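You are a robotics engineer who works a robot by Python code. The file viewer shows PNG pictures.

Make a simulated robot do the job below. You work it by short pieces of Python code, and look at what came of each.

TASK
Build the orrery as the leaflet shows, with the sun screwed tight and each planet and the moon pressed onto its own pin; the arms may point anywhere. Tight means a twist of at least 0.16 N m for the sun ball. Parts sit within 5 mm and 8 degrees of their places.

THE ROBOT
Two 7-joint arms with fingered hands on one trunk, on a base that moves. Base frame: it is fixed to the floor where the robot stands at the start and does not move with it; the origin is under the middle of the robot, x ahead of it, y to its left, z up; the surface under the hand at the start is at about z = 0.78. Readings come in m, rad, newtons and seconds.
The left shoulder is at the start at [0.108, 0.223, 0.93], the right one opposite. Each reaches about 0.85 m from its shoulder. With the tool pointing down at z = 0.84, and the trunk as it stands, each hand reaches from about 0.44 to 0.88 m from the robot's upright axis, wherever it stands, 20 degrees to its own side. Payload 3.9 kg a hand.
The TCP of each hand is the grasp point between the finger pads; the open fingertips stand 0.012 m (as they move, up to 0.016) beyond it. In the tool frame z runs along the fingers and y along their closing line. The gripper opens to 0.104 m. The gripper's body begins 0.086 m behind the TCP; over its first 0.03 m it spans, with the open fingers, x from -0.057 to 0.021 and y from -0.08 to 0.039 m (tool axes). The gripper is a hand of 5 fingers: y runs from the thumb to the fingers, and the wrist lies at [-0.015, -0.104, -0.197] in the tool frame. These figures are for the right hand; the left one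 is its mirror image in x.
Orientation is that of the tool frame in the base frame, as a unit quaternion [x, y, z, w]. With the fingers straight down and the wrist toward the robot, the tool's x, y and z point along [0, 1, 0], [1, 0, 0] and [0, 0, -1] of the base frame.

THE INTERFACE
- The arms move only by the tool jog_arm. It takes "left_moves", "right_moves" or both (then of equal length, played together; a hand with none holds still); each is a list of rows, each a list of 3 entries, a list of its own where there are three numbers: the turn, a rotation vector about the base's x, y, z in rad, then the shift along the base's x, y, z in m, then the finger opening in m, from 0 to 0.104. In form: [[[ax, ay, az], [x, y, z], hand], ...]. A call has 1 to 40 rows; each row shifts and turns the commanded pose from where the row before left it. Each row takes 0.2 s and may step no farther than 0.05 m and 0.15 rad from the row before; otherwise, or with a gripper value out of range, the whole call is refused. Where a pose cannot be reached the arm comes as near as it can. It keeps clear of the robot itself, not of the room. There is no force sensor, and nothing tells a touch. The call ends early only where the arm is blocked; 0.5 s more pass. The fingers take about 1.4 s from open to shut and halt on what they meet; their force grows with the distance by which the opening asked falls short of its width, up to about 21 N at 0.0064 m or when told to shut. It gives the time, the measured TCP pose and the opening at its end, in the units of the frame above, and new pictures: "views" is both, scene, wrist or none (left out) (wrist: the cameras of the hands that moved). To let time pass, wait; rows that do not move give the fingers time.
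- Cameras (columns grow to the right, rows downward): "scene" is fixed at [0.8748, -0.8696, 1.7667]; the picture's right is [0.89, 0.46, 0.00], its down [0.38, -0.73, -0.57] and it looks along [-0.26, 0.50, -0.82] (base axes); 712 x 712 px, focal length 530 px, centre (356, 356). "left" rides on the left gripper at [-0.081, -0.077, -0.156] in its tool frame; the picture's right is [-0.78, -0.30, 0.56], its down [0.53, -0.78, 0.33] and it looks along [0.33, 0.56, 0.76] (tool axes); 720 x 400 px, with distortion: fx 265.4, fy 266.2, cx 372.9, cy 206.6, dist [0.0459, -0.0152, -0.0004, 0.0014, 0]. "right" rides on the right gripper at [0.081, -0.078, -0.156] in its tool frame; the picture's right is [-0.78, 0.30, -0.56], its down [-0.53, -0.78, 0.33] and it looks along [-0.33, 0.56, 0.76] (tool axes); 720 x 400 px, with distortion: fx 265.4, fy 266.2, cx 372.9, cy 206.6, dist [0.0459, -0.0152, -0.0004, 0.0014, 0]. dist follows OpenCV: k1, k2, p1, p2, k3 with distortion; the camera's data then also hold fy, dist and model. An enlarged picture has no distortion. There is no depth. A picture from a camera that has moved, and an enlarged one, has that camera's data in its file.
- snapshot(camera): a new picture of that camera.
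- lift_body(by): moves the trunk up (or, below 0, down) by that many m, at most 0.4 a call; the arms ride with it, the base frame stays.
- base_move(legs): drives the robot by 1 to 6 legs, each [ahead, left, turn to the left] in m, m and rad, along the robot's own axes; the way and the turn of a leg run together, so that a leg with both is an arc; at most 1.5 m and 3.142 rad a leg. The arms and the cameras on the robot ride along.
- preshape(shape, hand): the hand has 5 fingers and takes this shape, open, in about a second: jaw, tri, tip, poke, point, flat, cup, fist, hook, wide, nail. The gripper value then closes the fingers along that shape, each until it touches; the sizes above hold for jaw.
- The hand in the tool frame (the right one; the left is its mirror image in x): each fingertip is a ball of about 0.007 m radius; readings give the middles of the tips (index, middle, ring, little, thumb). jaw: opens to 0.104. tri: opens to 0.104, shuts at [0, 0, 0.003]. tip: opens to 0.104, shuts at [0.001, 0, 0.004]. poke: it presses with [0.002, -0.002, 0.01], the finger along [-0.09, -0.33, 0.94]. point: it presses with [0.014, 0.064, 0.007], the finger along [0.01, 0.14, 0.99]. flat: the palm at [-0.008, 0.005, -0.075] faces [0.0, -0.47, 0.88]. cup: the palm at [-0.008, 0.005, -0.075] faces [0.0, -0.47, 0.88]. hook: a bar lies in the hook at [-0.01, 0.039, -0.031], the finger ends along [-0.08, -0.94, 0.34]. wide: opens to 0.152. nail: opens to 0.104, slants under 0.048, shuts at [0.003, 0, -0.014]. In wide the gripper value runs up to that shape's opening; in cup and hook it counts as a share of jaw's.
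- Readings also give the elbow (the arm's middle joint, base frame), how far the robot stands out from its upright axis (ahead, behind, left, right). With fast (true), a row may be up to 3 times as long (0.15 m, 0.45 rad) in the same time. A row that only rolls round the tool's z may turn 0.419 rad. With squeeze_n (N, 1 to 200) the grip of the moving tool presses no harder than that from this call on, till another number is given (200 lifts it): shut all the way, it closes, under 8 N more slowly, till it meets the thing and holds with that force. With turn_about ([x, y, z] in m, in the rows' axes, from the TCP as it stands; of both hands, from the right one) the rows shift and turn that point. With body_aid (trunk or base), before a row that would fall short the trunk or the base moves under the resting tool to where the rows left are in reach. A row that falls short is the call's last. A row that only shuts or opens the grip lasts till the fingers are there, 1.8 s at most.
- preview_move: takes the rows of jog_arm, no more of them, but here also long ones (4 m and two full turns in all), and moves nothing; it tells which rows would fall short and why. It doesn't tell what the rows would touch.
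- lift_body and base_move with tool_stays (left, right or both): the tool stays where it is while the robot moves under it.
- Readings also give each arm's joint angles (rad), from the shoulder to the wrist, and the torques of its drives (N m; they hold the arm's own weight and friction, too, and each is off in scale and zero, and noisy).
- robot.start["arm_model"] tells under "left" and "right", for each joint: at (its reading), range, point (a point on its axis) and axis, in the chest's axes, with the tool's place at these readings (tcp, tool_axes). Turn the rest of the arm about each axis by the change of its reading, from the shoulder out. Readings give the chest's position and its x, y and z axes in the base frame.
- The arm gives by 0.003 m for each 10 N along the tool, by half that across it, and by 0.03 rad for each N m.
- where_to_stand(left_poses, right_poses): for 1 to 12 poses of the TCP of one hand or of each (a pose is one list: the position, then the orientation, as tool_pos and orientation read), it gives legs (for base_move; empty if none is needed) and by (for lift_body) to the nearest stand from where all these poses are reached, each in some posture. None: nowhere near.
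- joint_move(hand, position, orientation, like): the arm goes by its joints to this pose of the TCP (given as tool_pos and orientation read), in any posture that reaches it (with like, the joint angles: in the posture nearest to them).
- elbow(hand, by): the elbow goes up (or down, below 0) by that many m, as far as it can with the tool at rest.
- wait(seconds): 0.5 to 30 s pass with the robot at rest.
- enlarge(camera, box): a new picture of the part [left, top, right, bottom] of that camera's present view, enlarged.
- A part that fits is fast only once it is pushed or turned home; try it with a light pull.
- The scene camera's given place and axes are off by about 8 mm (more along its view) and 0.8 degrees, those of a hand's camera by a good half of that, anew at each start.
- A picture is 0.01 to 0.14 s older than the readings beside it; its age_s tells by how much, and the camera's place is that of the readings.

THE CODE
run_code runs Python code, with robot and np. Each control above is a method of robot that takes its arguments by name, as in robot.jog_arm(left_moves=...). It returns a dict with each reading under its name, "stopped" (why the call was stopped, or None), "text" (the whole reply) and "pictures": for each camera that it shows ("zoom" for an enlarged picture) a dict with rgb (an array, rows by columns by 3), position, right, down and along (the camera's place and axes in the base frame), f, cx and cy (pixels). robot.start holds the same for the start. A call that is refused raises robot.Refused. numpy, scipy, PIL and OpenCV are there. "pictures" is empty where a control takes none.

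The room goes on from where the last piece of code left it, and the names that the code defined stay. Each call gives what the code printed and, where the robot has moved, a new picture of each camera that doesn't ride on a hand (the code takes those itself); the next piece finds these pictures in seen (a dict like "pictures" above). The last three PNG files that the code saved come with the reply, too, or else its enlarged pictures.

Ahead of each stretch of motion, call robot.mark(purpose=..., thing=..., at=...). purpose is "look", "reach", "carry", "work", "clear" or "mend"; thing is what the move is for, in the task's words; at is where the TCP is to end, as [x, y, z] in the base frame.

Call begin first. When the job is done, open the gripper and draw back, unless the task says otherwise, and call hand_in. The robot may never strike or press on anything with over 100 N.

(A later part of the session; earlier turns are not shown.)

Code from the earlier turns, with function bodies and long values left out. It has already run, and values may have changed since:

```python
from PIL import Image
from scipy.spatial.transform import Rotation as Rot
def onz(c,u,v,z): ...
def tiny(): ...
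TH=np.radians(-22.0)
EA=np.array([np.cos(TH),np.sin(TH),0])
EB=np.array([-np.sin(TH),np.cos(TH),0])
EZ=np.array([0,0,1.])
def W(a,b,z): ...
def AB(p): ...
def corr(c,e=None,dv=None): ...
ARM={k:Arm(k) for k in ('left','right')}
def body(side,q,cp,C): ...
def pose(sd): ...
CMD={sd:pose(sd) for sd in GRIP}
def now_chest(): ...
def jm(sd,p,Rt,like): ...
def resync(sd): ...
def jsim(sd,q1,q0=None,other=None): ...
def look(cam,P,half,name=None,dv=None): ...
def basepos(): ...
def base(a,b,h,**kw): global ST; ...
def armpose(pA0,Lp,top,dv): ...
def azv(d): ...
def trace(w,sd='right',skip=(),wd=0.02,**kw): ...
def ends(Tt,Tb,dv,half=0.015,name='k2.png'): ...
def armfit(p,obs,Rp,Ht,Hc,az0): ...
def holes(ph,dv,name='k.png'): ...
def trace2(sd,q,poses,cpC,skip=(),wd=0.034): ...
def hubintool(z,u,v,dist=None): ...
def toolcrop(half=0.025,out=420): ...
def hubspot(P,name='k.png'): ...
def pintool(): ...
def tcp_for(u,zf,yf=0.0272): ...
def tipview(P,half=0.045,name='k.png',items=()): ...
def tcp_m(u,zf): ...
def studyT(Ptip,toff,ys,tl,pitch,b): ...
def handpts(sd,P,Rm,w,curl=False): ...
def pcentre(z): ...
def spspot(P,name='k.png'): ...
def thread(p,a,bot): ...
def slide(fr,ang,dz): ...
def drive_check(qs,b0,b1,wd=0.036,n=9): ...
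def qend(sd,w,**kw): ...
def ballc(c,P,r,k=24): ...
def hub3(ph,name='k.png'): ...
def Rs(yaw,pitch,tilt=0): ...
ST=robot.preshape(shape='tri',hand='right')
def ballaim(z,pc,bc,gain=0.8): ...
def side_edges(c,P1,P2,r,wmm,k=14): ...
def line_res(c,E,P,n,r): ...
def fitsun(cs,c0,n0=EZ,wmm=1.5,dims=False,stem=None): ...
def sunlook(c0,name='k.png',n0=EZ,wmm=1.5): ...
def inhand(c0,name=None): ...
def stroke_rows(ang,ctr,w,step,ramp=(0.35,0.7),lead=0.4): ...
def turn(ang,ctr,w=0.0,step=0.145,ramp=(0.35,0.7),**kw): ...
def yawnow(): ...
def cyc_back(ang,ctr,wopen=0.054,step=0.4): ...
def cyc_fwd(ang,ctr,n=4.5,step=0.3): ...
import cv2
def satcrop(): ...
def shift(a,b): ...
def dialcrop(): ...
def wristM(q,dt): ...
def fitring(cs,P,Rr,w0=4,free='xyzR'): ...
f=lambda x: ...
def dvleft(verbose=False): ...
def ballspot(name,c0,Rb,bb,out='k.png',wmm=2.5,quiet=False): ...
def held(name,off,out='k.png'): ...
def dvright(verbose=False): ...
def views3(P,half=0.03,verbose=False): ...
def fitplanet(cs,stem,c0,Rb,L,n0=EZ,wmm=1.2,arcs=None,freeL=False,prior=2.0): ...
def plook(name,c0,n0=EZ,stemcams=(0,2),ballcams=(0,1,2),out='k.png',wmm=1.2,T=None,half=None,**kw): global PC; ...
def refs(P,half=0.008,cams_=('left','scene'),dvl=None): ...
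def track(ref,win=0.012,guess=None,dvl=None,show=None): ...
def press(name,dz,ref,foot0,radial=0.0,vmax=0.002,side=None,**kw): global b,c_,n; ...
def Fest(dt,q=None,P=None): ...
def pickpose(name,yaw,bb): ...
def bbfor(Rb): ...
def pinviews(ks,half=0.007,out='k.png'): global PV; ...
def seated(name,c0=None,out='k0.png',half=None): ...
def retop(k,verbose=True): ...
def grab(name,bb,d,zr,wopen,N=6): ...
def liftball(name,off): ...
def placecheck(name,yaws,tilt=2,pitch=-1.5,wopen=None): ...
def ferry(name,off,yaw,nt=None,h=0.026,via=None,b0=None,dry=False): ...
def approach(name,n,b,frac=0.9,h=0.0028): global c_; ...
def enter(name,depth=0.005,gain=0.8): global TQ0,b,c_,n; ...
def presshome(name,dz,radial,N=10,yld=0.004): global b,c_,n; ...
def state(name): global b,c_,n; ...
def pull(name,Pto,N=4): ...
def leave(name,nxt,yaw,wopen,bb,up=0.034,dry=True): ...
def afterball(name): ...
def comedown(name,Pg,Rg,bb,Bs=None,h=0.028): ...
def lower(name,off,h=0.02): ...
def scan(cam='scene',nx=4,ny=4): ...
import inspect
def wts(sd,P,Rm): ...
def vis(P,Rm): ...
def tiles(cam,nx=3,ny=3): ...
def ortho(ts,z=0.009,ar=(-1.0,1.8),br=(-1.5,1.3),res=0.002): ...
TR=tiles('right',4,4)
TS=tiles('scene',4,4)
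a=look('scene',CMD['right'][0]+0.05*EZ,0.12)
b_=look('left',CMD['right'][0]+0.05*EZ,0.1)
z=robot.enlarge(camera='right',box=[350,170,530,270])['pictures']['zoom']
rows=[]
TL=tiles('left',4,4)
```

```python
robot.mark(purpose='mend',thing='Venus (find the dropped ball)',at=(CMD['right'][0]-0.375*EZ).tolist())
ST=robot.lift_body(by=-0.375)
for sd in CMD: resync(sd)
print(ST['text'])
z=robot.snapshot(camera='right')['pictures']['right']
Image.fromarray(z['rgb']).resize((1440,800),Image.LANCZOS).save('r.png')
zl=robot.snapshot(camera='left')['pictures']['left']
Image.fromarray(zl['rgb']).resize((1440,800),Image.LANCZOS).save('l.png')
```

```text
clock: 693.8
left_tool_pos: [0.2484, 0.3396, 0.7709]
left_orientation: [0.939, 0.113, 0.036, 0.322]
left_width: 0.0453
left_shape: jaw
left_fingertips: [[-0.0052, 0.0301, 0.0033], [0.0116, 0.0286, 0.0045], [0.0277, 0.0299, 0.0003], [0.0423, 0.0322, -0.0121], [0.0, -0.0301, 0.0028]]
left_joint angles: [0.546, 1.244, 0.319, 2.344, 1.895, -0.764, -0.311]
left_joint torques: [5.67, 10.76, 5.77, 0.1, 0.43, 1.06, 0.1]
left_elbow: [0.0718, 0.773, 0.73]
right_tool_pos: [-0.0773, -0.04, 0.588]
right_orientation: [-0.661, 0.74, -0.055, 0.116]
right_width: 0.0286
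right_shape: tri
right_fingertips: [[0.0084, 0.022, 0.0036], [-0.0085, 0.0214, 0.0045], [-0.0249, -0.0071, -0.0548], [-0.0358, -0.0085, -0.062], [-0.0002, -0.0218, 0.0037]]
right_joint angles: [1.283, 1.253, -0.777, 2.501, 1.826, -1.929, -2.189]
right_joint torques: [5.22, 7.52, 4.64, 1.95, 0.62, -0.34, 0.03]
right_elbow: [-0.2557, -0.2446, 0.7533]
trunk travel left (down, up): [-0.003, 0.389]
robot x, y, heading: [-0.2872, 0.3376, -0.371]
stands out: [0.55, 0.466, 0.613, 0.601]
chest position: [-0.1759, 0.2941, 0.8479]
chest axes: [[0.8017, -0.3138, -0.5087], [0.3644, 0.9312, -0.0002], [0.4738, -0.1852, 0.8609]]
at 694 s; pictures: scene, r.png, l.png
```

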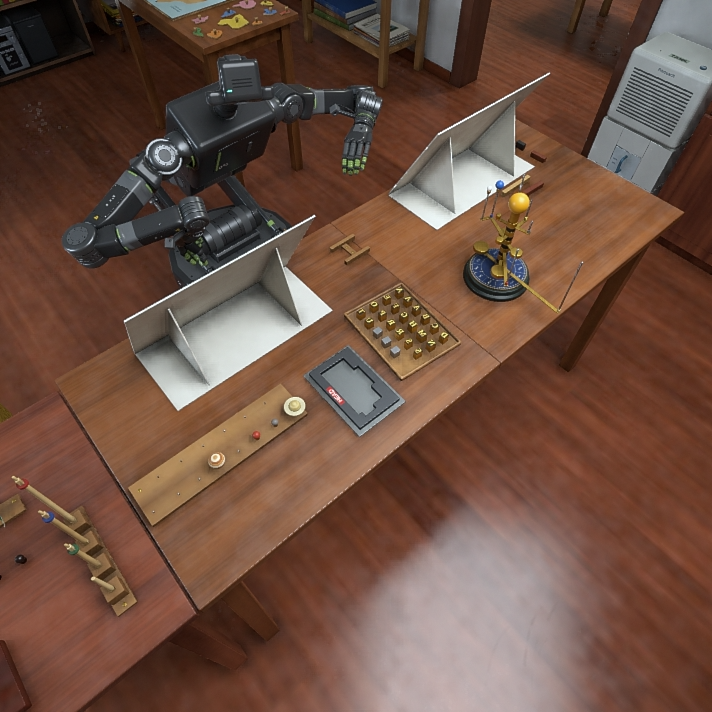

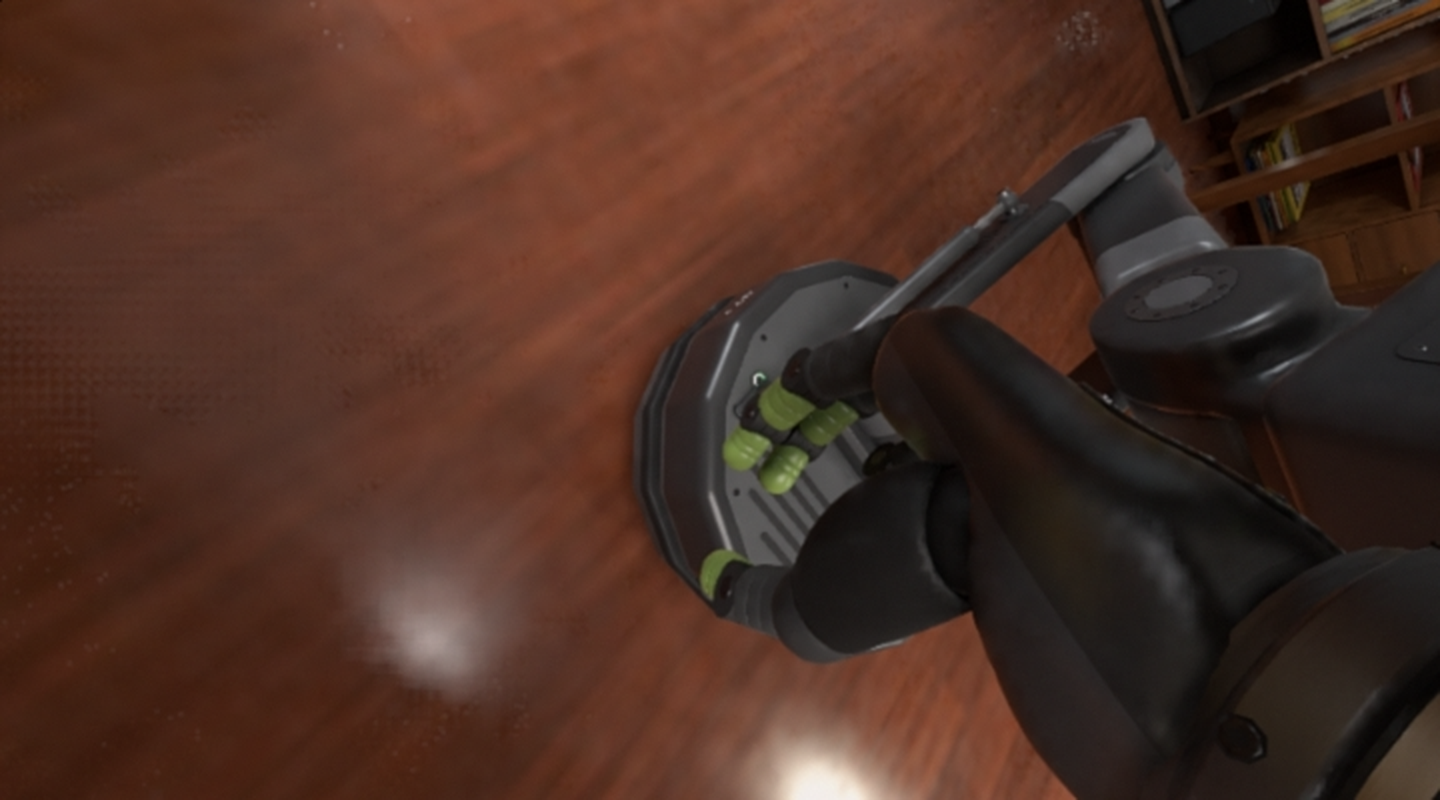

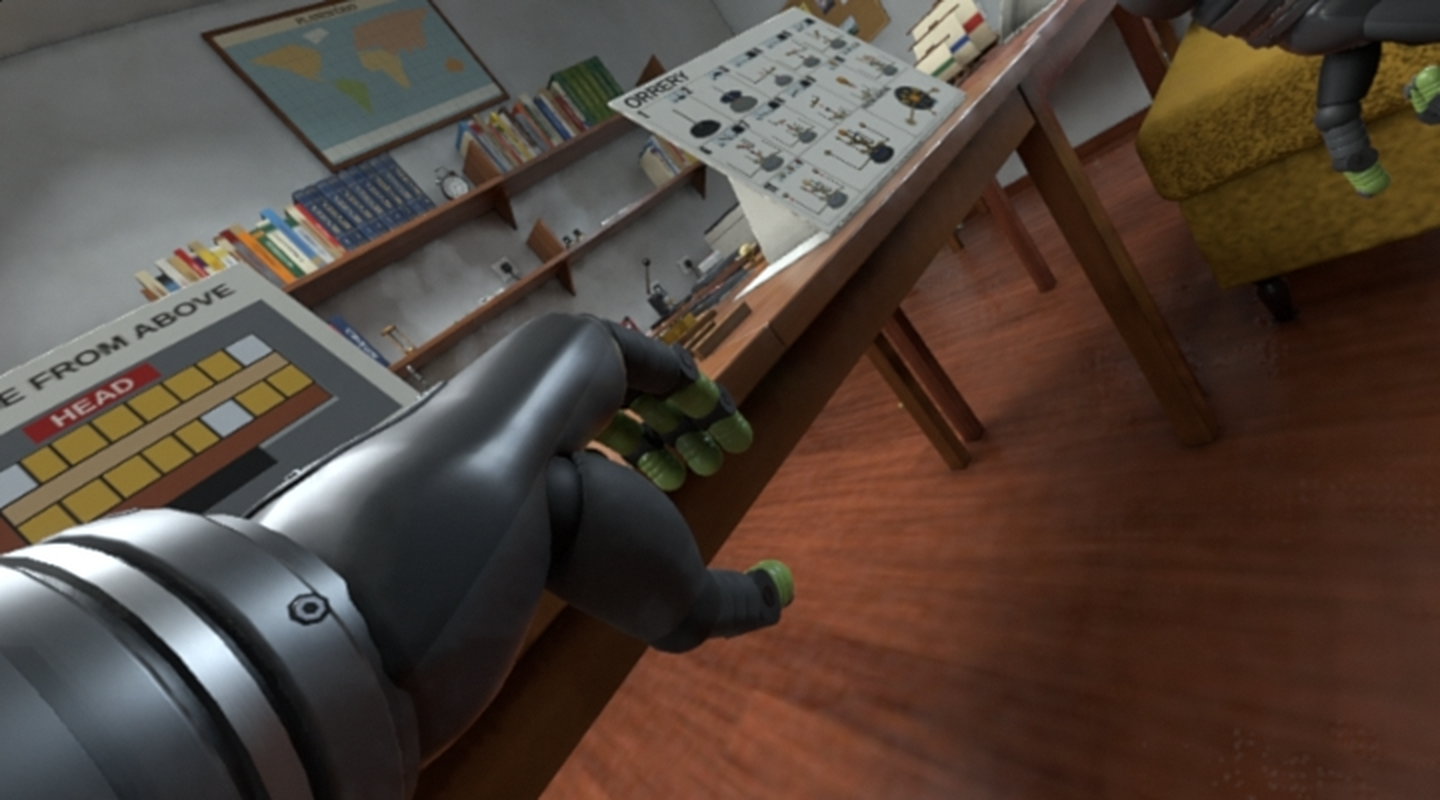

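```python
z=robot.enlarge(camera='left',box=[420,186,480,219])['pictures']['zoom']; z['cam']='left'; zc=corr(z)
Image.fromarray(z['rgb']).save('k.png'); print(z['rgb'].shape)
zl['cam']='left'; print(AB(onz(corr(zl),450,202.5,0.009)))
```

```text
(399, 720, 3)
[ 1.169  -0.8854  0.009 ]
at 694 s; pictures: k.png
```

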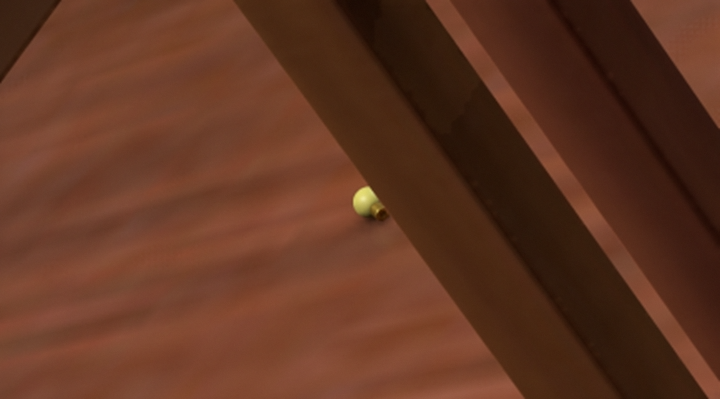

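```python
VB=onz(zc,367,202,0.0095); print('ball',AB(VB))
x,y,hd=ST['robot x, y, heading']; cp,C=now_chest(); Rb_=Rot.from_rotvec(EZ*hd).as_matrix(); o=np.array([x,y,0])
LOWC=(Rb_.T@(cp-o),Rb_.T@C); print(LOWC)
hy=np.degrees(hd-TH)
for (fx,fy) in [(0.15,-0.36),(0.15,-0.40),(0.15,-0.44),(0.22,-0.36),(0.22,-0.42),(0.3,-0.3),(0.3,-0.36),(0.36,-0.25),(0.40,-0.22),(0.1,-0.42)]:
    s=''
    for yw in (-90,-60,-35,0):
        for pt in (0,8):
            P=o+Rb_@[fx,fy,0.012]; t=wts('right',P,Rs(hy+yw,pt)); s+=' | %d/%d %s'%(yw,pt,t.replace('legs: ','').replace('by: ',''))
    print((fx,fy),s)
tiny()
```

```text
ball [ 1.1703 -0.8883  0.0095]
(array([ 0.1195, -0.0002,  0.8479]), array([[ 0.8609,  0.002 ,  0.5087],
       [-0.0018,  1.    , -0.0008],
       [-0.5087, -0.0002,  0.8609]]))
(0.15, -0.36)  | -90/0 None None | -90/8 None None | -60/0 None None | -60/8 None None | -35/0 None None | -35/8 None None | 0/0 None None | 0/8 None None
(0.15, -0.4)  | -90/0 None None | -90/8 None None | -60/0 None None | -60/8 None None | -35/0 None None | -35/8 None None | 0/0 None None | 0/8 None None
(0.15, -0.44)  | -90/0 None None | -90/8 None None | -60/0 None None | -60/8 None None | -35/0 None None | -35/8 None None | 0/0 None None | 0/8 None None
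(0.22, -0.36)  | -90/0 None None | -90/8 None None | -60/0 None None | -60/8 None None | -35/0 None None | -35/8 None None | 0/0 None None | 0/8 None None
(0.22, -0.42)  | -90/0 None None | -90/8 None None | -60/0 None None | -60/8 None None | -35/0 None None | -35/8 None None | 0/0 None None | 0/8 None None
(0.3, -0.3)  | -90/0 None None | -90/8 None None | -60/0 None None | -60/8 None None | -35/0 None None | -35/8 None None | 0/0 None None | 0/8 None None
(0.3, -0.36)  | -90/0 None None | -90/8 None None | -60/0 None None | -60/8 None None | -35/0 None None | -35/8 None None | 0/0 None None | 0/8 None None
(0.36, -0.25)  | -90/0 None None | -90/8 None None | -60/0 None None | -60/8 None None | -35/0 None None | -35/8 None None | 0/0 None None | 0/8 None None
(0.4, -0.22)  | -90/0 None None | -90/8 None None | -60/0 None None | -60/8 None None | -35/0 None None | -35/8 None None | 0/0 None None | 0/8 None None
(0.1, -0.42)  | -90/0 None None | -90/8 None None | -60/0 None None | -60/8 None None | -35/0 None None | -35/8 None None | 0/0 None None | 0/8 None None
at 694 s; pictures: scene, t.png
```

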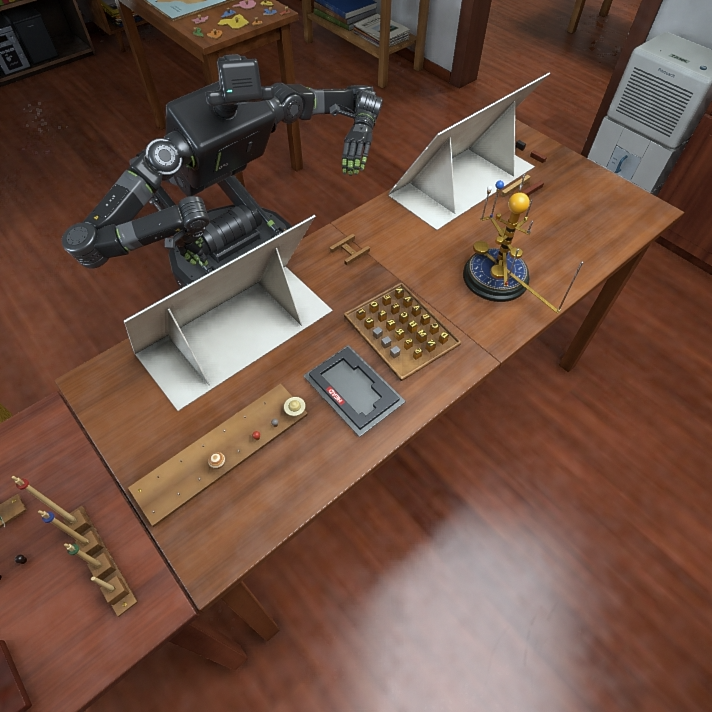

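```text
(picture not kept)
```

```python
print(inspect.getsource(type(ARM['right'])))
for z_ in (0.12,0.1,0.08,0.06,0.04,0.02):
    print(z_,[wts('right',o+Rb_@[0.2,-0.42,z_],Rs(hy-35,pt)) for pt in (0,10,28)])
def prev(sd,wps):
    P,Rm=CMD[sd]; rows=[]
    for p,R_,g in wps:
        rows.append([Rot.from_matrix(R_@Rm.T).as_rotvec().tolist(),(p-P).tolist(),g]); P,Rm=p,R_
    return robot.preview_move(**{sd+'_moves':rows})['text']
print(prev('right',[(o+Rb_@[0.36,-0.36,0.45],Rs(hy+90,10),0.03),(o+Rb_@[0.3,-0.42,0.3],Rs(hy,10),0.03),(o+Rb_@[0.22,-0.42,0.15],Rs(hy-35,8),0.03),(o+Rb_@[0.22,-0.42,0.012],Rs(hy-35,8),0.03)]))
tiny()
```

```text
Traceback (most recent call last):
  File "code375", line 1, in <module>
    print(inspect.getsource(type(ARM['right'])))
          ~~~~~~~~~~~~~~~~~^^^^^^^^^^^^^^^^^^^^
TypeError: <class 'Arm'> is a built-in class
at 694 s; pictures: none, as the robot has not moved
```

```python
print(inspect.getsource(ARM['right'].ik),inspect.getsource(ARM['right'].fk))
for z_ in (0.12,0.1,0.08,0.06,0.04,0.02):
    print(z_,[wts('right',o+Rb_@[0.2,-0.42,z_],Rs(hy-35,pt)) for pt in (0,10,28)])
def prev(sd,wps):
    P,Rm=CMD[sd]; rows=[]
    for p,R_,g in wps:
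        rows.append([Rot.from_matrix(R_@Rm.T).as_rotvec().tolist(),(p-P).tolist(),g]); P,Rm=p,R_
    return robot.preview_move(**{sd+'_moves':rows})['text']
print(prev('right',[(o+Rb_@[0.36,-0.36,0.45],Rs(hy+90,10),0.03),(o+Rb_@[0.3,-0.42,0.3],Rs(hy,10),0.03),(o+Rb_@[0.22,-0.42,0.15],Rs(hy-35,8),0.03),(o+Rb_@[0.22,-0.42,0.012],Rs(hy-35,8),0.03)]))
tiny()
```

```text
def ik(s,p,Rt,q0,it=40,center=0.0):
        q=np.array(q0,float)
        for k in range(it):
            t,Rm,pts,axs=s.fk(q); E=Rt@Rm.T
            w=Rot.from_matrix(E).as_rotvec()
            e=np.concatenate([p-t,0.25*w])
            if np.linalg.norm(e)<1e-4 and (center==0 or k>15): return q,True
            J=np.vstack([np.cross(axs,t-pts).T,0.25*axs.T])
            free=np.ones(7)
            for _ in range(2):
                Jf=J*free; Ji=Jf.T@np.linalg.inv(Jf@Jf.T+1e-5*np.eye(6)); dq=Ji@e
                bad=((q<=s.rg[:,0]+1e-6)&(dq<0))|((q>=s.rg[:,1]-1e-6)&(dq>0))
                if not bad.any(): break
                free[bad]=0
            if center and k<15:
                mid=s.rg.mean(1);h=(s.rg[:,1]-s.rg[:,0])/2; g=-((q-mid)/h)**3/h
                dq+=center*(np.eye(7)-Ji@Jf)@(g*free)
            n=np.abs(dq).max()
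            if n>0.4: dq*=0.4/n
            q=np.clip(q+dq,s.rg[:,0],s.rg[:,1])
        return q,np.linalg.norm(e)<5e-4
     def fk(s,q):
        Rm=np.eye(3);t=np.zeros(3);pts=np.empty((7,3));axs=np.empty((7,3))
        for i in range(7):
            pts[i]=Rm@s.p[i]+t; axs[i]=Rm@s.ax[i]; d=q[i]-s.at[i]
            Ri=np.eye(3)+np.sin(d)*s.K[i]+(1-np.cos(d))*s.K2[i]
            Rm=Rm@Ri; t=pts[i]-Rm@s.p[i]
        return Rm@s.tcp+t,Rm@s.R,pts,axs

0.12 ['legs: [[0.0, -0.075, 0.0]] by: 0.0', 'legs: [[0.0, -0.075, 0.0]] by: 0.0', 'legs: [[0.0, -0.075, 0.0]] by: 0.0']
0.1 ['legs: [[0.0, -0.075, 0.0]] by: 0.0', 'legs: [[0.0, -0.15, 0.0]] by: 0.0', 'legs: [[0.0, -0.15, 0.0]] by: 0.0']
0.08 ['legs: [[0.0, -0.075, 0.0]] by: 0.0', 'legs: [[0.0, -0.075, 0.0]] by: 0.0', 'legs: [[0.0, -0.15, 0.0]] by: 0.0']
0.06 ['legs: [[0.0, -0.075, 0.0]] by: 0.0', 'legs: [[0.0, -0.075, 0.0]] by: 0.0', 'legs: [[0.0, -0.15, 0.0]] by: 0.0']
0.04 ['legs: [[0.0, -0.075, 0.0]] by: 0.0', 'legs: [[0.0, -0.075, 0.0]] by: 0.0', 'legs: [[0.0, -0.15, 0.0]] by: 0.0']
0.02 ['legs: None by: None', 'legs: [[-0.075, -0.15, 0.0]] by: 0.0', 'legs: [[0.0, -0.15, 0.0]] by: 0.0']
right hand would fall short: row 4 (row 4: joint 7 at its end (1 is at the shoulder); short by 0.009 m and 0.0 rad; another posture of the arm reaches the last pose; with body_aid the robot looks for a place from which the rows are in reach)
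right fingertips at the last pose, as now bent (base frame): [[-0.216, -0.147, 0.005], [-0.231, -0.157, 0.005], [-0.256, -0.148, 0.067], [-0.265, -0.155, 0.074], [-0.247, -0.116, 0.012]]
at 694 s; pictures: scene, t.png
```

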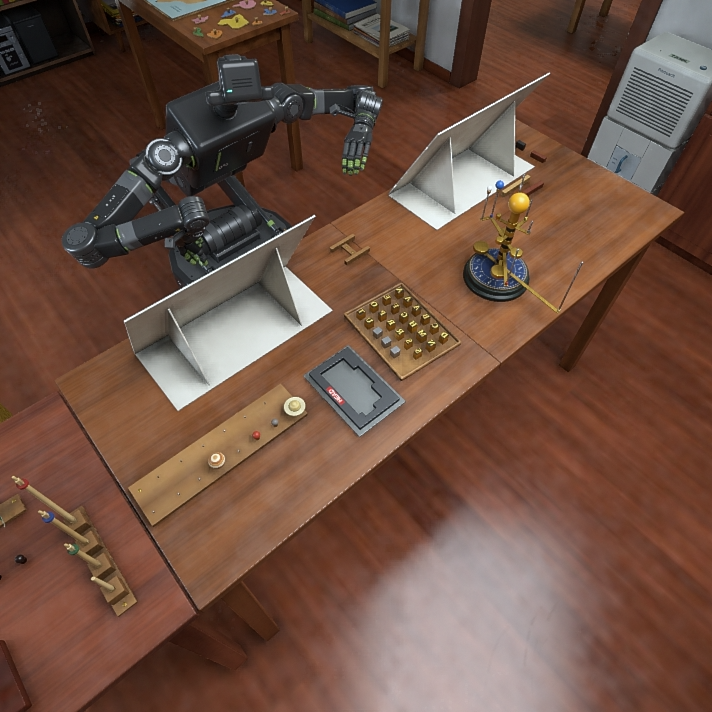

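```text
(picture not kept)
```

```python
zl=robot.snapshot(camera='left')['pictures']['left']; zl['cam']='left'; cl=corr(zl); p,Rm=pose('left')
def recam(cl,p,Rm,p2,R2):
    D=R2@Rm.T; o=dict(cl); o.update(position=p2+D@(cl['position']-p),right=D@cl['right'],down=D@cl['down'],along=D@cl['along']); return o
c2=recam(cl,p,Rm,np.array([0.8601,0.3456,1.1465]),Rot.from_quat([0.94,0.107,0.036,0.322]).as_matrix())
for nm,(u,v) in dict(stool1=(885,582),stool2=(858,663),stool3=(790,660),desk1=(830,742),desk2=(965,448),desk3=(1045,283),bin=(975,408),case=(860,522),safe=(770,745),green=(1025,305),desk4=(1105,245),wall=(1060,250)).items(): print(nm,AB(onz(c2,u/2,v/2,0)).round(2))
for nm,(u,v) in dict(leg=(960,468),redleg=(975,440),redleg2=(1047,291),desk=(960,250),nearleg=(1200,445)).items(): print(nm,AB(onz(cl,u/2,v/2,0)).round(2))
A=ARM['right']; cpl,Cl=LOWC
def lowik(fx,fy,z,yw,pt,tl,q0=(0.6,0.2,0,0.4,0,0,0)):
    Rm=Rot.from_rotvec(-EZ*TH).as_matrix()@Rs(yw,pt,tl); P=np.array([fx,fy,z]); q,ok=A.ik(Cl.T@(P-cpl),Cl.T@Rm,np.array(q0),80,center=0.05)
    wr=P+Rm@[-0.015,-0.104,-0.197]; sh=cpl+Cl@A.fk(q)[2][1]
    return q,ok,np.linalg.norm(wr-sh),wr
for yw in (-90,-60,-35,0,20):
    for fx,fy in [(0.22,-0.42),(0.28,-0.36),(0.3,-0.30),(0.18,-0.42),(0.34,-0.25),(0.33,-0.33)]:
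        q,ok,d,wr=lowik(fx,fy,0.011,yw,2,0); print(yw,(fx,fy),ok,'%.3f'%d,'wrist r %.3f'%np.hypot(*wr[:2]),q.round(2))
tiny()
```

```text
stool1 [ 1.83 -0.18  0.  ]
stool2 [1.78 0.13 0.  ]
stool3 [2.08 0.17 0.  ]
desk1 [1.76 0.37 0.  ]
desk2 [ 1.75 -0.84  0.  ]
desk3 [ 1.72 -2.12  0.  ]
bin [ 1.79 -1.11  0.  ]
case [ 2.1  -0.47  0.  ]
safe [1.98 0.44 0.  ]
green [ 1.78 -1.95  0.  ]
desk4 [ 1.47 -2.29  0.  ]
wall [ 1.72 -2.48  0.  ]
leg [ 0.79 -0.51  0.  ]
redleg [ 0.79 -0.62  0.  ]
redleg2 [ 0.78 -1.4   0.  ]
desk [ 1.47 -2.34  0.  ]
nearleg [ 0.28 -0.49  0.  ]
-90 (0.22, -0.42) True 0.628 wrist r 0.383 [ 0.64  0.    1.71  0.33  0.03  0.28 -0.21]
-90 (0.28, -0.36) True 0.629 wrist r 0.373 [ 0.76 -0.07  1.89  0.3  -0.05  0.42 -0.32]
-90 (0.3, -0.3) False 0.632 wrist r 0.350 [ 0.76 -0.08  1.96  0.1  -0.12  0.62 -0.34]
-90 (0.18, -0.42) True 0.626 wrist r 0.363 [ 0.56 -0.03  1.59  0.39  0.04  0.25 -0.07]
-90 (0.34, -0.25) False 0.645 wrist r 0.359 [ 0.83 -0.1   2.57  0.03 -0.69  0.76 -0.39]
-90 (0.33, -0.33) False 0.639 wrist r 0.392 [ 0.83 -0.03  2.18  0.13 -0.27  0.58 -0.41]
-60 (0.22, -0.42) True 0.630 wrist r 0.378 [0.45 0.09 0.81 0.28 0.1  0.3  0.17]
-60 (0.28, -0.36) True 0.624 wrist r 0.358 [ 0.55 -0.09  1.14  0.43 -0.04  0.25 -0.08]
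-60 (0.3, -0.3) True 0.624 wrist r 0.327 [ 0.62 -0.21  1.31  0.44 -0.13  0.32 -0.17]
-60 (0.18, -0.42) True 0.630 wrist r 0.363 [0.39 0.12 0.71 0.24 0.12 0.36 0.28]
-60 (0.34, -0.25) False 0.632 wrist r 0.328 [ 0.74 -0.18  1.59  0.2  -0.27  0.51 -0.33]
-60 (0.33, -0.33) True 0.629 wrist r 0.369 [ 0.69 -0.09  1.36  0.29 -0.1   0.34 -0.26]
-35 (0.22, -0.42) False 0.637 wrist r 0.399 [ 0.61  0.18 -0.83  0.03  0.85  0.61  0.66]
-35 (0.28, -0.36) True 0.626 wrist r 0.370 [0.42 0.08 0.4  0.39 0.1  0.28 0.15]
-35 (0.3, -0.3) True 0.622 wrist r 0.333 [ 0.44 -0.09  0.64  0.48 -0.05  0.25  0.01]
-35 (0.18, -0.42) False 0.640 wrist r 0.388 [ 0.38  0.32 -0.76  0.18  1.1   0.56  0.34]
-35 (0.34, -0.25) True 0.626 wrist r 0.326 [ 0.57 -0.18  0.89  0.4  -0.16  0.3  -0.17]
-35 (0.33, -0.33) True 0.628 wrist r 0.375 [ 0.54  0.01  0.61  0.35 -0.01  0.25  0.01]
0 (0.22, -0.42) False 0.654 wrist r 0.452 [ 0.48  0.54 -1.33  0.43  1.1   0.61  0.25]
0 (0.28, -0.36) False 0.637 wrist r 0.417 [ 0.51  0.43 -1.1   0.42  0.99  0.46  0.15]
0 (0.3, -0.3) True 0.627 wrist r 0.375 [ 0.44  0.21 -0.36  0.37  0.21  0.36  0.21]
0 (0.18, -0.42) False 0.657 wrist r 0.443 [ 0.38  0.54 -1.19  0.43  0.97  0.64  0.25]
0 (0.34, -0.25) True 0.626 wrist r 0.360 [ 0.49  0.11 -0.19  0.4   0.12  0.26  0.1 ]
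0 (0.33, -0.33) False 0.635 wrist r 0.416 [ 0.64  0.29 -1.23  0.2   1.02  0.46  0.23]
20 (0.22, -0.42) False 0.665 wrist r 0.486 [ 0.49  0.59 -1.33  0.43  0.69  0.65  0.32]
20 (0.28, -0.36) False 0.646 wrist r 0.451 [ 0.64  0.51 -1.6   0.46  1.06  0.57  0.18]
20 (0.3, -0.3) False 0.633 wrist r 0.408 [ 0.59  0.26 -0.99  0.16  0.36  0.54  0.34]
20 (0.18, -0.42) False 0.667 wrist r 0.477 [ 0.4   0.6  -1.23  0.48  0.65  0.67  0.26]
20 (0.34, -0.25) True 0.631 wrist r 0.391 [ 0.62  0.2  -0.81  0.24  0.22  0.4   0.29]
20 (0.33, -0.33) False 0.644 wrist r 0.449 [ 0.76  0.46 -1.75  0.48  1.25  0.51  0.12]
at 694 s; pictures: t.png
```

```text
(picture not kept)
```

```python
robot.mark(purpose='mend',thing='Venus (fetch it from the floor)',at=(VB+0.003*EZ).tolist())
ST=robot.lift_body(by=0.375)
for sd in CMD: resync(sd)
print(ST['chest position'],ST['trunk travel left (down, up)'],[(sd,AB(CMD[sd][0]).round(3),ST[sd+'_joint angles']) for sd in CMD])
cp,C=now_chest()
for sd in ('right','left'):
  for q in ([0,0.15,0,1.2,0,0,0],[-0.1,0.15,0,1.4,0,-0.5,0],[-0.1,0.15,0,1.4,0,0.5,0],[0.1,0.15,0.3,1.2,0,0.5,0]):
    t,Rm,pts,_=ARM[sd].fk(np.array(q,float)); print(sd,q,'tcp',t.round(2),'el',pts[3].round(2),'wr',pts[5].round(2),'x',Rm[:,0].round(2),'y',Rm[:,1].round(2),'z',Rm[:,2].round(2))
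tiny()
```

```text
[-0.3119, 0.348, 1.2599] [-0.378, 0.014] [('left', array([0.101, 0.408, 1.145]), [0.567, 0.853, -0.225, 1.861, 1.693, -0.962, -0.552]), ('right', array([-0.059, -0.065,  0.962]), [0.862, 0.949, -0.939, 1.957, 1.543, -2.011, -2.485])]
right [0, 0.15, 0, 1.2, 0, 0, 0] tcp [ 0.53 -0.29 -0.56] el [ 0.06 -0.27 -0.32] wr [ 0.33 -0.29 -0.45] x [ 0.    0.99 -0.15] y [0.85 0.08 0.52] z [ 0.53 -0.13 -0.84]
right [-0.1, 0.15, 0, 1.4, 0, -0.5, 0] tcp [ 0.45 -0.29 -0.6 ] el [ 0.03 -0.27 -0.32] wr [ 0.31 -0.28 -0.42] x [-0.01  0.99 -0.15] y [0.99 0.04 0.15] z [ 0.16 -0.15 -0.98]
right [-0.1, 0.15, 0, 1.4, 0, 0.5, 0] tcp [ 0.53 -0.26 -0.41] el [ 0.03 -0.27 -0.32] wr [ 0.31 -0.28 -0.42] x [-0.01  0.99 -0.15] y [0.4  0.14 0.9 ] z [ 0.92 -0.05 -0.4 ]
right [0.1, 0.15, 0.3, 1.2, 0, 0.5, 0] tcp [ 0.58 -0.43 -0.38] el [ 0.09 -0.28 -0.32] wr [ 0.36 -0.38 -0.41] x [ 0.31  0.94 -0.11] y [ 0.38 -0.01  0.93] z [ 0.87 -0.33 -0.36]
left [0, 0.15, 0, 1.2, 0, 0, 0] tcp [ 0.53  0.29 -0.56] el [ 0.06  0.27 -0.32] wr [ 0.33  0.29 -0.45] x [0.   0.99 0.15] y [ 0.85 -0.08  0.52] z [ 0.53  0.13 -0.84]
left [-0.1, 0.15, 0, 1.4, 0, -0.5, 0] tcp [ 0.45  0.29 -0.6 ] el [ 0.03  0.27 -0.32] wr [ 0.31  0.28 -0.42] x [0.02 0.99 0.15] y [ 0.99 -0.04  0.15] z [ 0.16  0.14 -0.98]
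left [-0.1, 0.15, 0, 1.4, 0, 0.5, 0] tcp [ 0.53  0.26 -0.41] el [ 0.03  0.27 -0.32] wr [ 0.31  0.28 -0.42] x [0.02 0.99 0.15] y [ 0.4  -0.14  0.9 ] z [ 0.92  0.05 -0.4 ]
left [0.1, 0.15, 0.3, 1.2, 0, 0.5, 0] tcp [ 0.58  0.43 -0.38] el [ 0.09  0.28 -0.32] wr [ 0.36  0.38 -0.41] x [-0.31  0.95  0.11] y [0.38 0.02 0.93] z [ 0.87  0.33 -0.36]
at 699 s; pictures: scene, t.png
```

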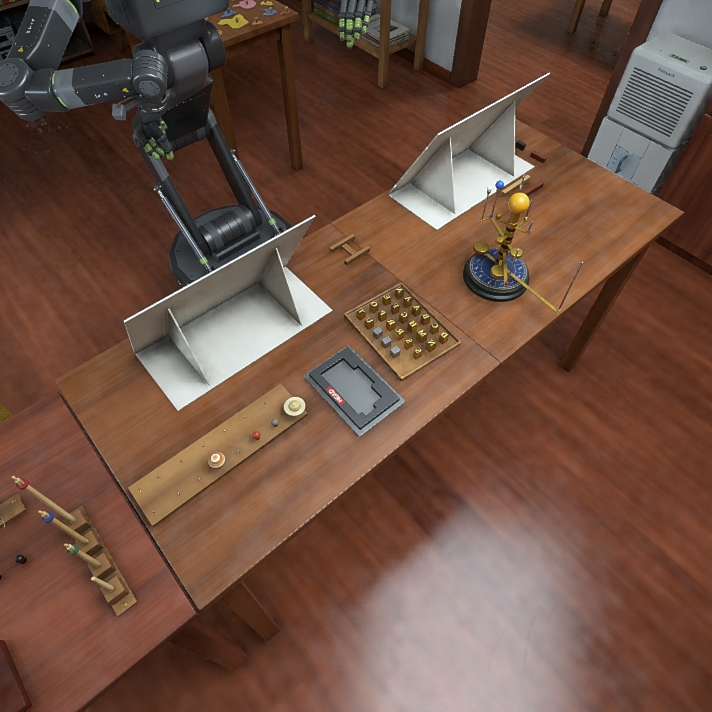

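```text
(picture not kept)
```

```python
QT=np.array([-0.38,0.13,-0.22,1.3,0,-0.25,0])
for sd in ('right','left'):
    t,Rm,pts,_=ARM[sd].fk(QT); print(sd,'tcp',t.round(2),'el',pts[3].round(2),'wr',pts[5].round(2),'z',Rm[:,2].round(2)); jsim(sd,QT)
tiny()
```

```text
right tcp [ 0.26 -0.18 -0.71] el [-0.06 -0.26 -0.31] wr [ 0.16 -0.21 -0.51] z [ 0.02 -0.04 -1.  ]
   [-0.06 -0.06  0.96] 0.373 leaf other 0.326
   [-0.02 -0.03  0.91] 0.315 leaf other 0.326
   [ 0.01 -0.01  0.86] 0.274 leaf other 0.326
   [0.02 0.   0.8 ] 0.256 leaf other 0.326
   [0.02 0.01 0.75] 0.242 leaf other 0.326
   [0.   0.02 0.69] 0.247 leaf other 0.326
   [-0.03  0.02  0.64] 0.281 leaf other 0.326
   [-0.09  0.02  0.59] 0.347 leaf other 0.326
   [-0.16  0.03  0.55] 0.433 leaf other 0.326
left tcp [ 0.26  0.18 -0.71] el [-0.06  0.26 -0.31] wr [ 0.16  0.21 -0.51] z [ 0.02  0.03 -1.  ]
   [0.1  0.41 1.14] 0.297 leaf other 0.326
   [0.13 0.42 1.07] 0.230 leaf other 0.326
   [0.14 0.43 0.98] 0.177 leaf other 0.326
   [0.13 0.44 0.89] 0.140 leaf other 0.326
   [0.1  0.45 0.81] 0.125 leaf other 0.326
   [0.06 0.44 0.73] 0.160 leaf other 0.326
   [-0.01  0.43  0.65] 0.234 leaf other 0.326
   [-0.08  0.42  0.59] 0.323 leaf other 0.326
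   [-0.17  0.39  0.55] 0.412 leaf other 0.326
at 699 s; pictures: t.png
```

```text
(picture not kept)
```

```python
QT=np.array([-0.33,0.13,-0.2,1.35,0,-0.2,0])
for sd in ('right','left'):
    cp,C=now_chest(); t,Rm,_,_=ARM[sd].fk(QT); jm(sd,C@t+cp,C@Rm,QT)
print(ST['stands out'])
z=robot.snapshot(camera='right')['pictures']['right']; zl=robot.snapshot(camera='left')['pictures']['left']
Image.fromarray(np.hstack([zl['rgb'],z['rgb']])).save('k.png')
```

```text
t 703.0 stopped None base [-0.393  0.206] h 0.7 chest [-0.421  0.207  1.264]
 left tcp [0.0988 0.4094 1.1454] w 0.0453 elbow [-0.25  0.67  1.09] cl 0.339 q [ 0.56  0.85 -0.22  1.86  1.69 -0.96 -0.56]
 right tcp [-0.0974  0.0285  0.5885] w 0.0286 elbow [-0.46 -0.05  0.95] cl 0.388 q [-0.32  0.12 -0.18  1.34  0.05 -0.2  -0.07]
t 705.8 stopped None base [-0.393  0.205] h 0.7 chest [-0.424  0.206  1.263]
 left tcp [-0.105   0.3887  0.593 ] w 0.0453 elbow [-0.48  0.47  0.95] cl 0.370 q [-0.34  0.12 -0.19  1.36  0.03 -0.2  -0.05]
 right tcp [-0.0968  0.0299  0.5879] w 0.0286 elbow [-0.46 -0.05  0.95] cl 0.390 q [-0.32  0.12 -0.18  1.33  0.05 -0.2  -0.07]
[0.35, 0.314, 0.317, 0.315]
at 706 s; pictures: scene, k.png
```

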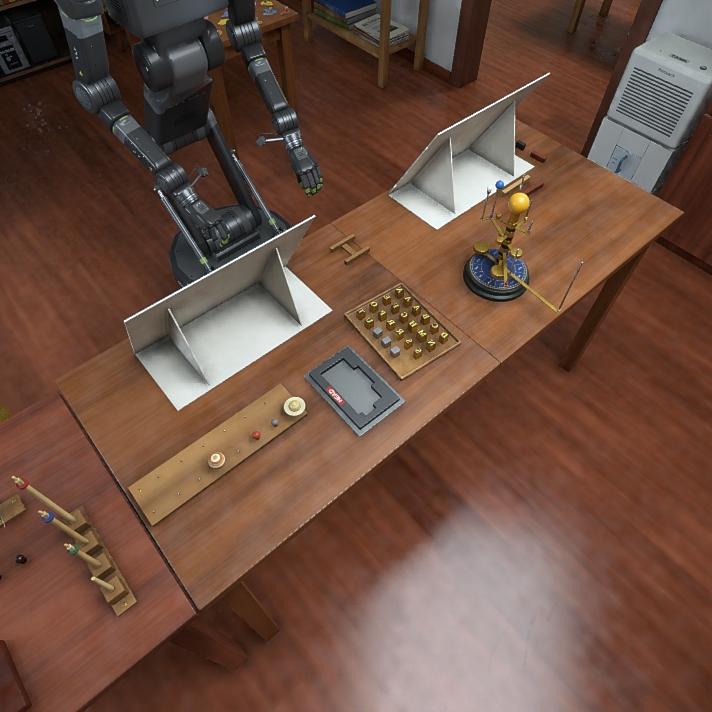

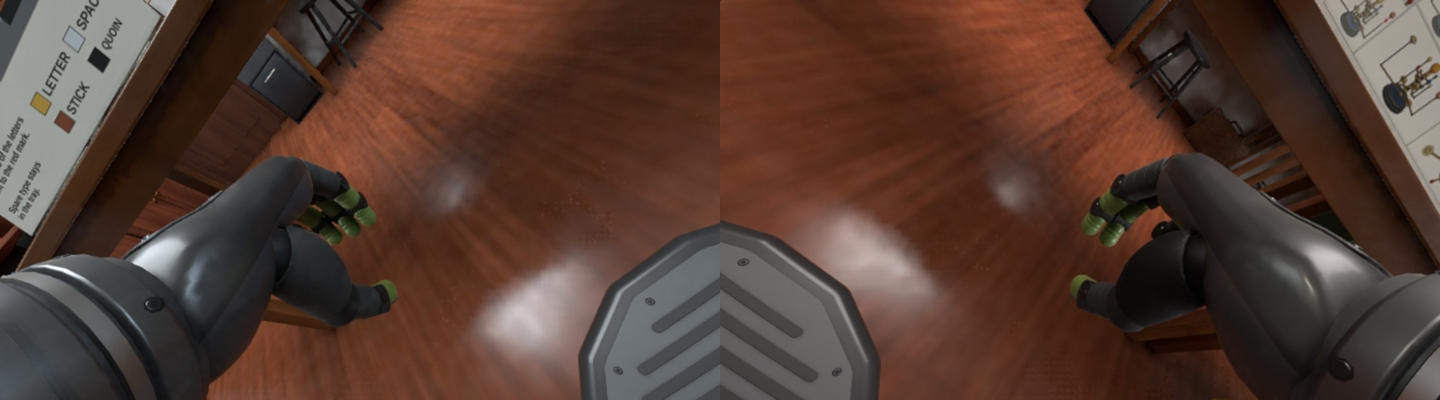

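```python
base(-0.25,1.36,0)
TL=tiles('left',3,3); TR=tiles('right',3,3)
Image.fromarray(np.hstack([ortho(TL,z=0,ar=(-0.6,2.4),br=(0.2,2.4),res=0.003),ortho(TR,z=0,ar=(-0.6,2.4),br=(0.2,2.4),res=0.003)])).save('o1.png')
z=robot.snapshot(camera='right')['pictures']['right']; zl=robot.snapshot(camera='left')['pictures']['left']
Image.fromarray(np.hstack([zl['rgb'],z['rgb']])).save('k.png')
```

```text
t 711.6 None base [-0.2458  1.3225] h -0.1 [('left', [0.044, 1.5, 0.591]), ('right', [0.047, 1.141, 0.587])]
at 712 s; pictures: scene, o1.png, k.png
```

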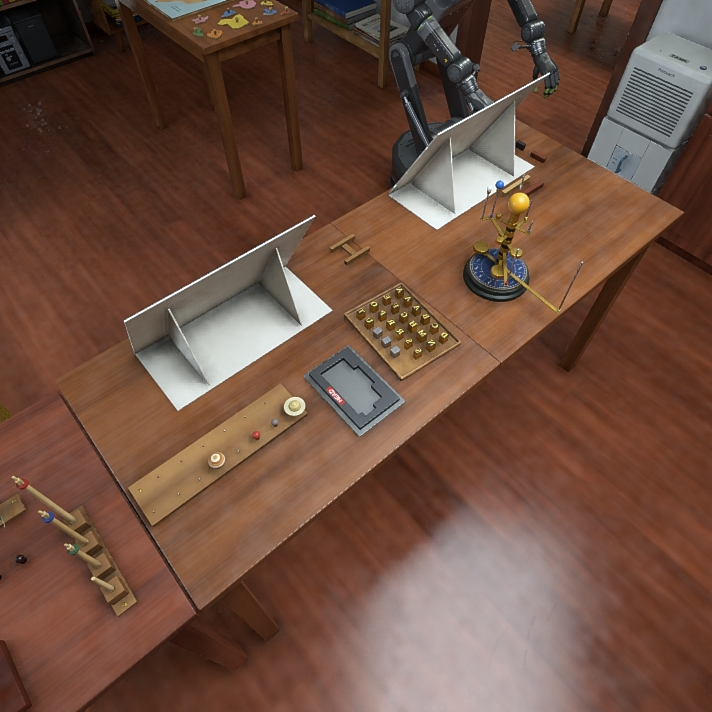

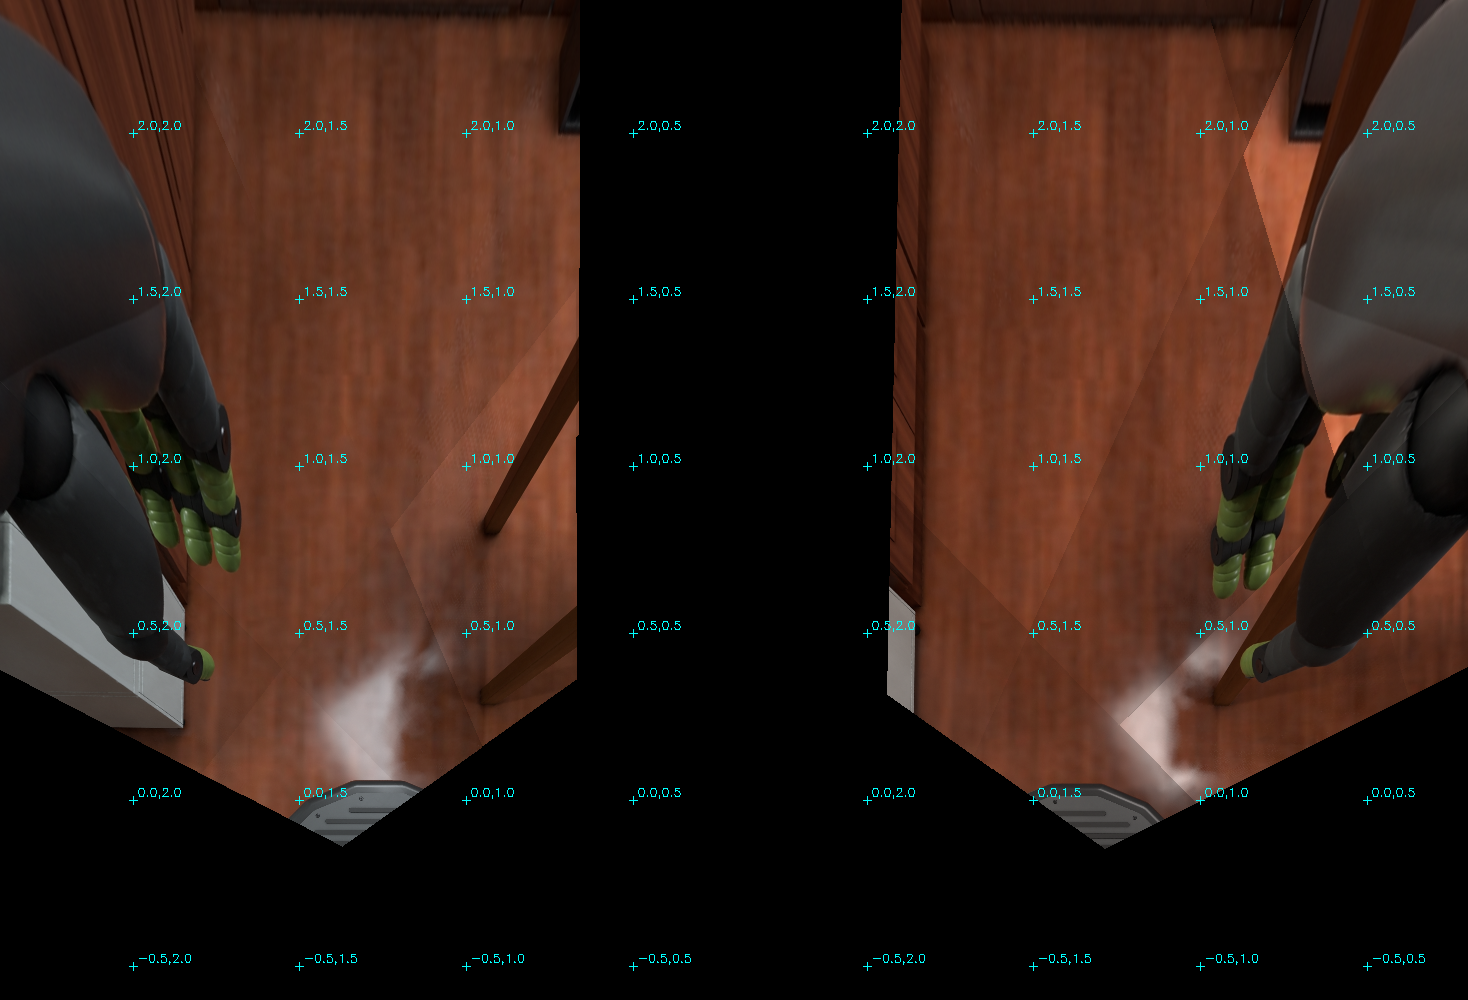

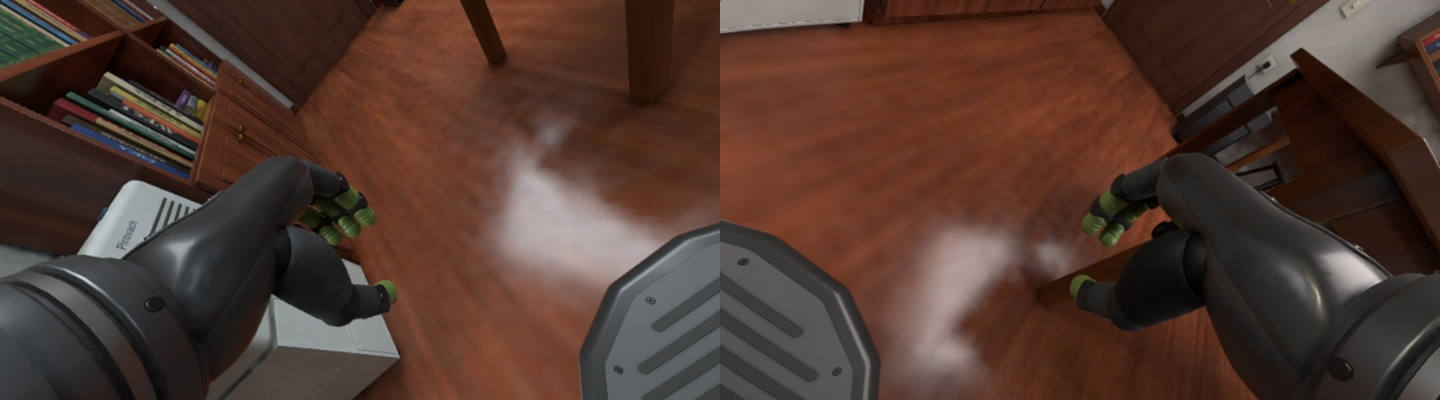

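```python
def legs_via(pts):
    x,y,hd=ST['robot x, y, heading']; out=[]
    for a,b,h in pts:
        T=W(a,b,0)[:2]; d=np.array([[np.cos(hd),np.sin(hd)],[-np.sin(hd),np.cos(hd)]])@(T-[x,y]); th=(TH+np.radians(h)-hd+np.pi)%(2*np.pi)-np.pi
        if abs(th)>1e-4: d=np.linalg.solve(np.array([[np.sin(th),-(1-np.cos(th))],[1-np.cos(th),np.sin(th)]])/th,d)
        out.append([float(d[0]),float(d[1]),float(th)]); x,y=T; hd+=th
    return out
def drive(pts):
    global ST
    L=legs_via(pts); ST=robot.base_move(legs=L)
    for sd in CMD: resync(sd)
    print(np.round(L,3).tolist(),'t %.1f'%ST['clock'],ST['stopped'],'base',basepos()[:2],'h %.1f'%np.degrees(ST['robot x, y, heading'][2]-TH))
def both(n='k.png'):
    z=robot.snapshot(camera='right')['pictures']['right']; zl=robot.snapshot(camera='left')['pictures']['left']
    Image.fromarray(np.hstack([zl['rgb'],z['rgb']])).save(n)
drive([(0.02,1.39,0),(0.92,1.39,0),(1.30,1.0,-90)])
TL=tiles('left',3,3); TR=tiles('right',3,3)
Image.fromarray(np.vstack([ortho(TL,z=0,ar=(0.4,2.2),br=(-2.2,1.2),res=0.0028),ortho(TR,z=0,ar=(0.4,2.2),br=(-2.2,1.2),res=0.0028)])).save('o1.png'); both()
```

```text
[[0.266, 0.068, 0.001], [0.9, -0.0, 0.0], [0.605, -0.008, -1.571]] t 722.0 None base [1.2959 0.9873] h -90.1
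at 722 s; pictures: scene, o1.png, k.png
```

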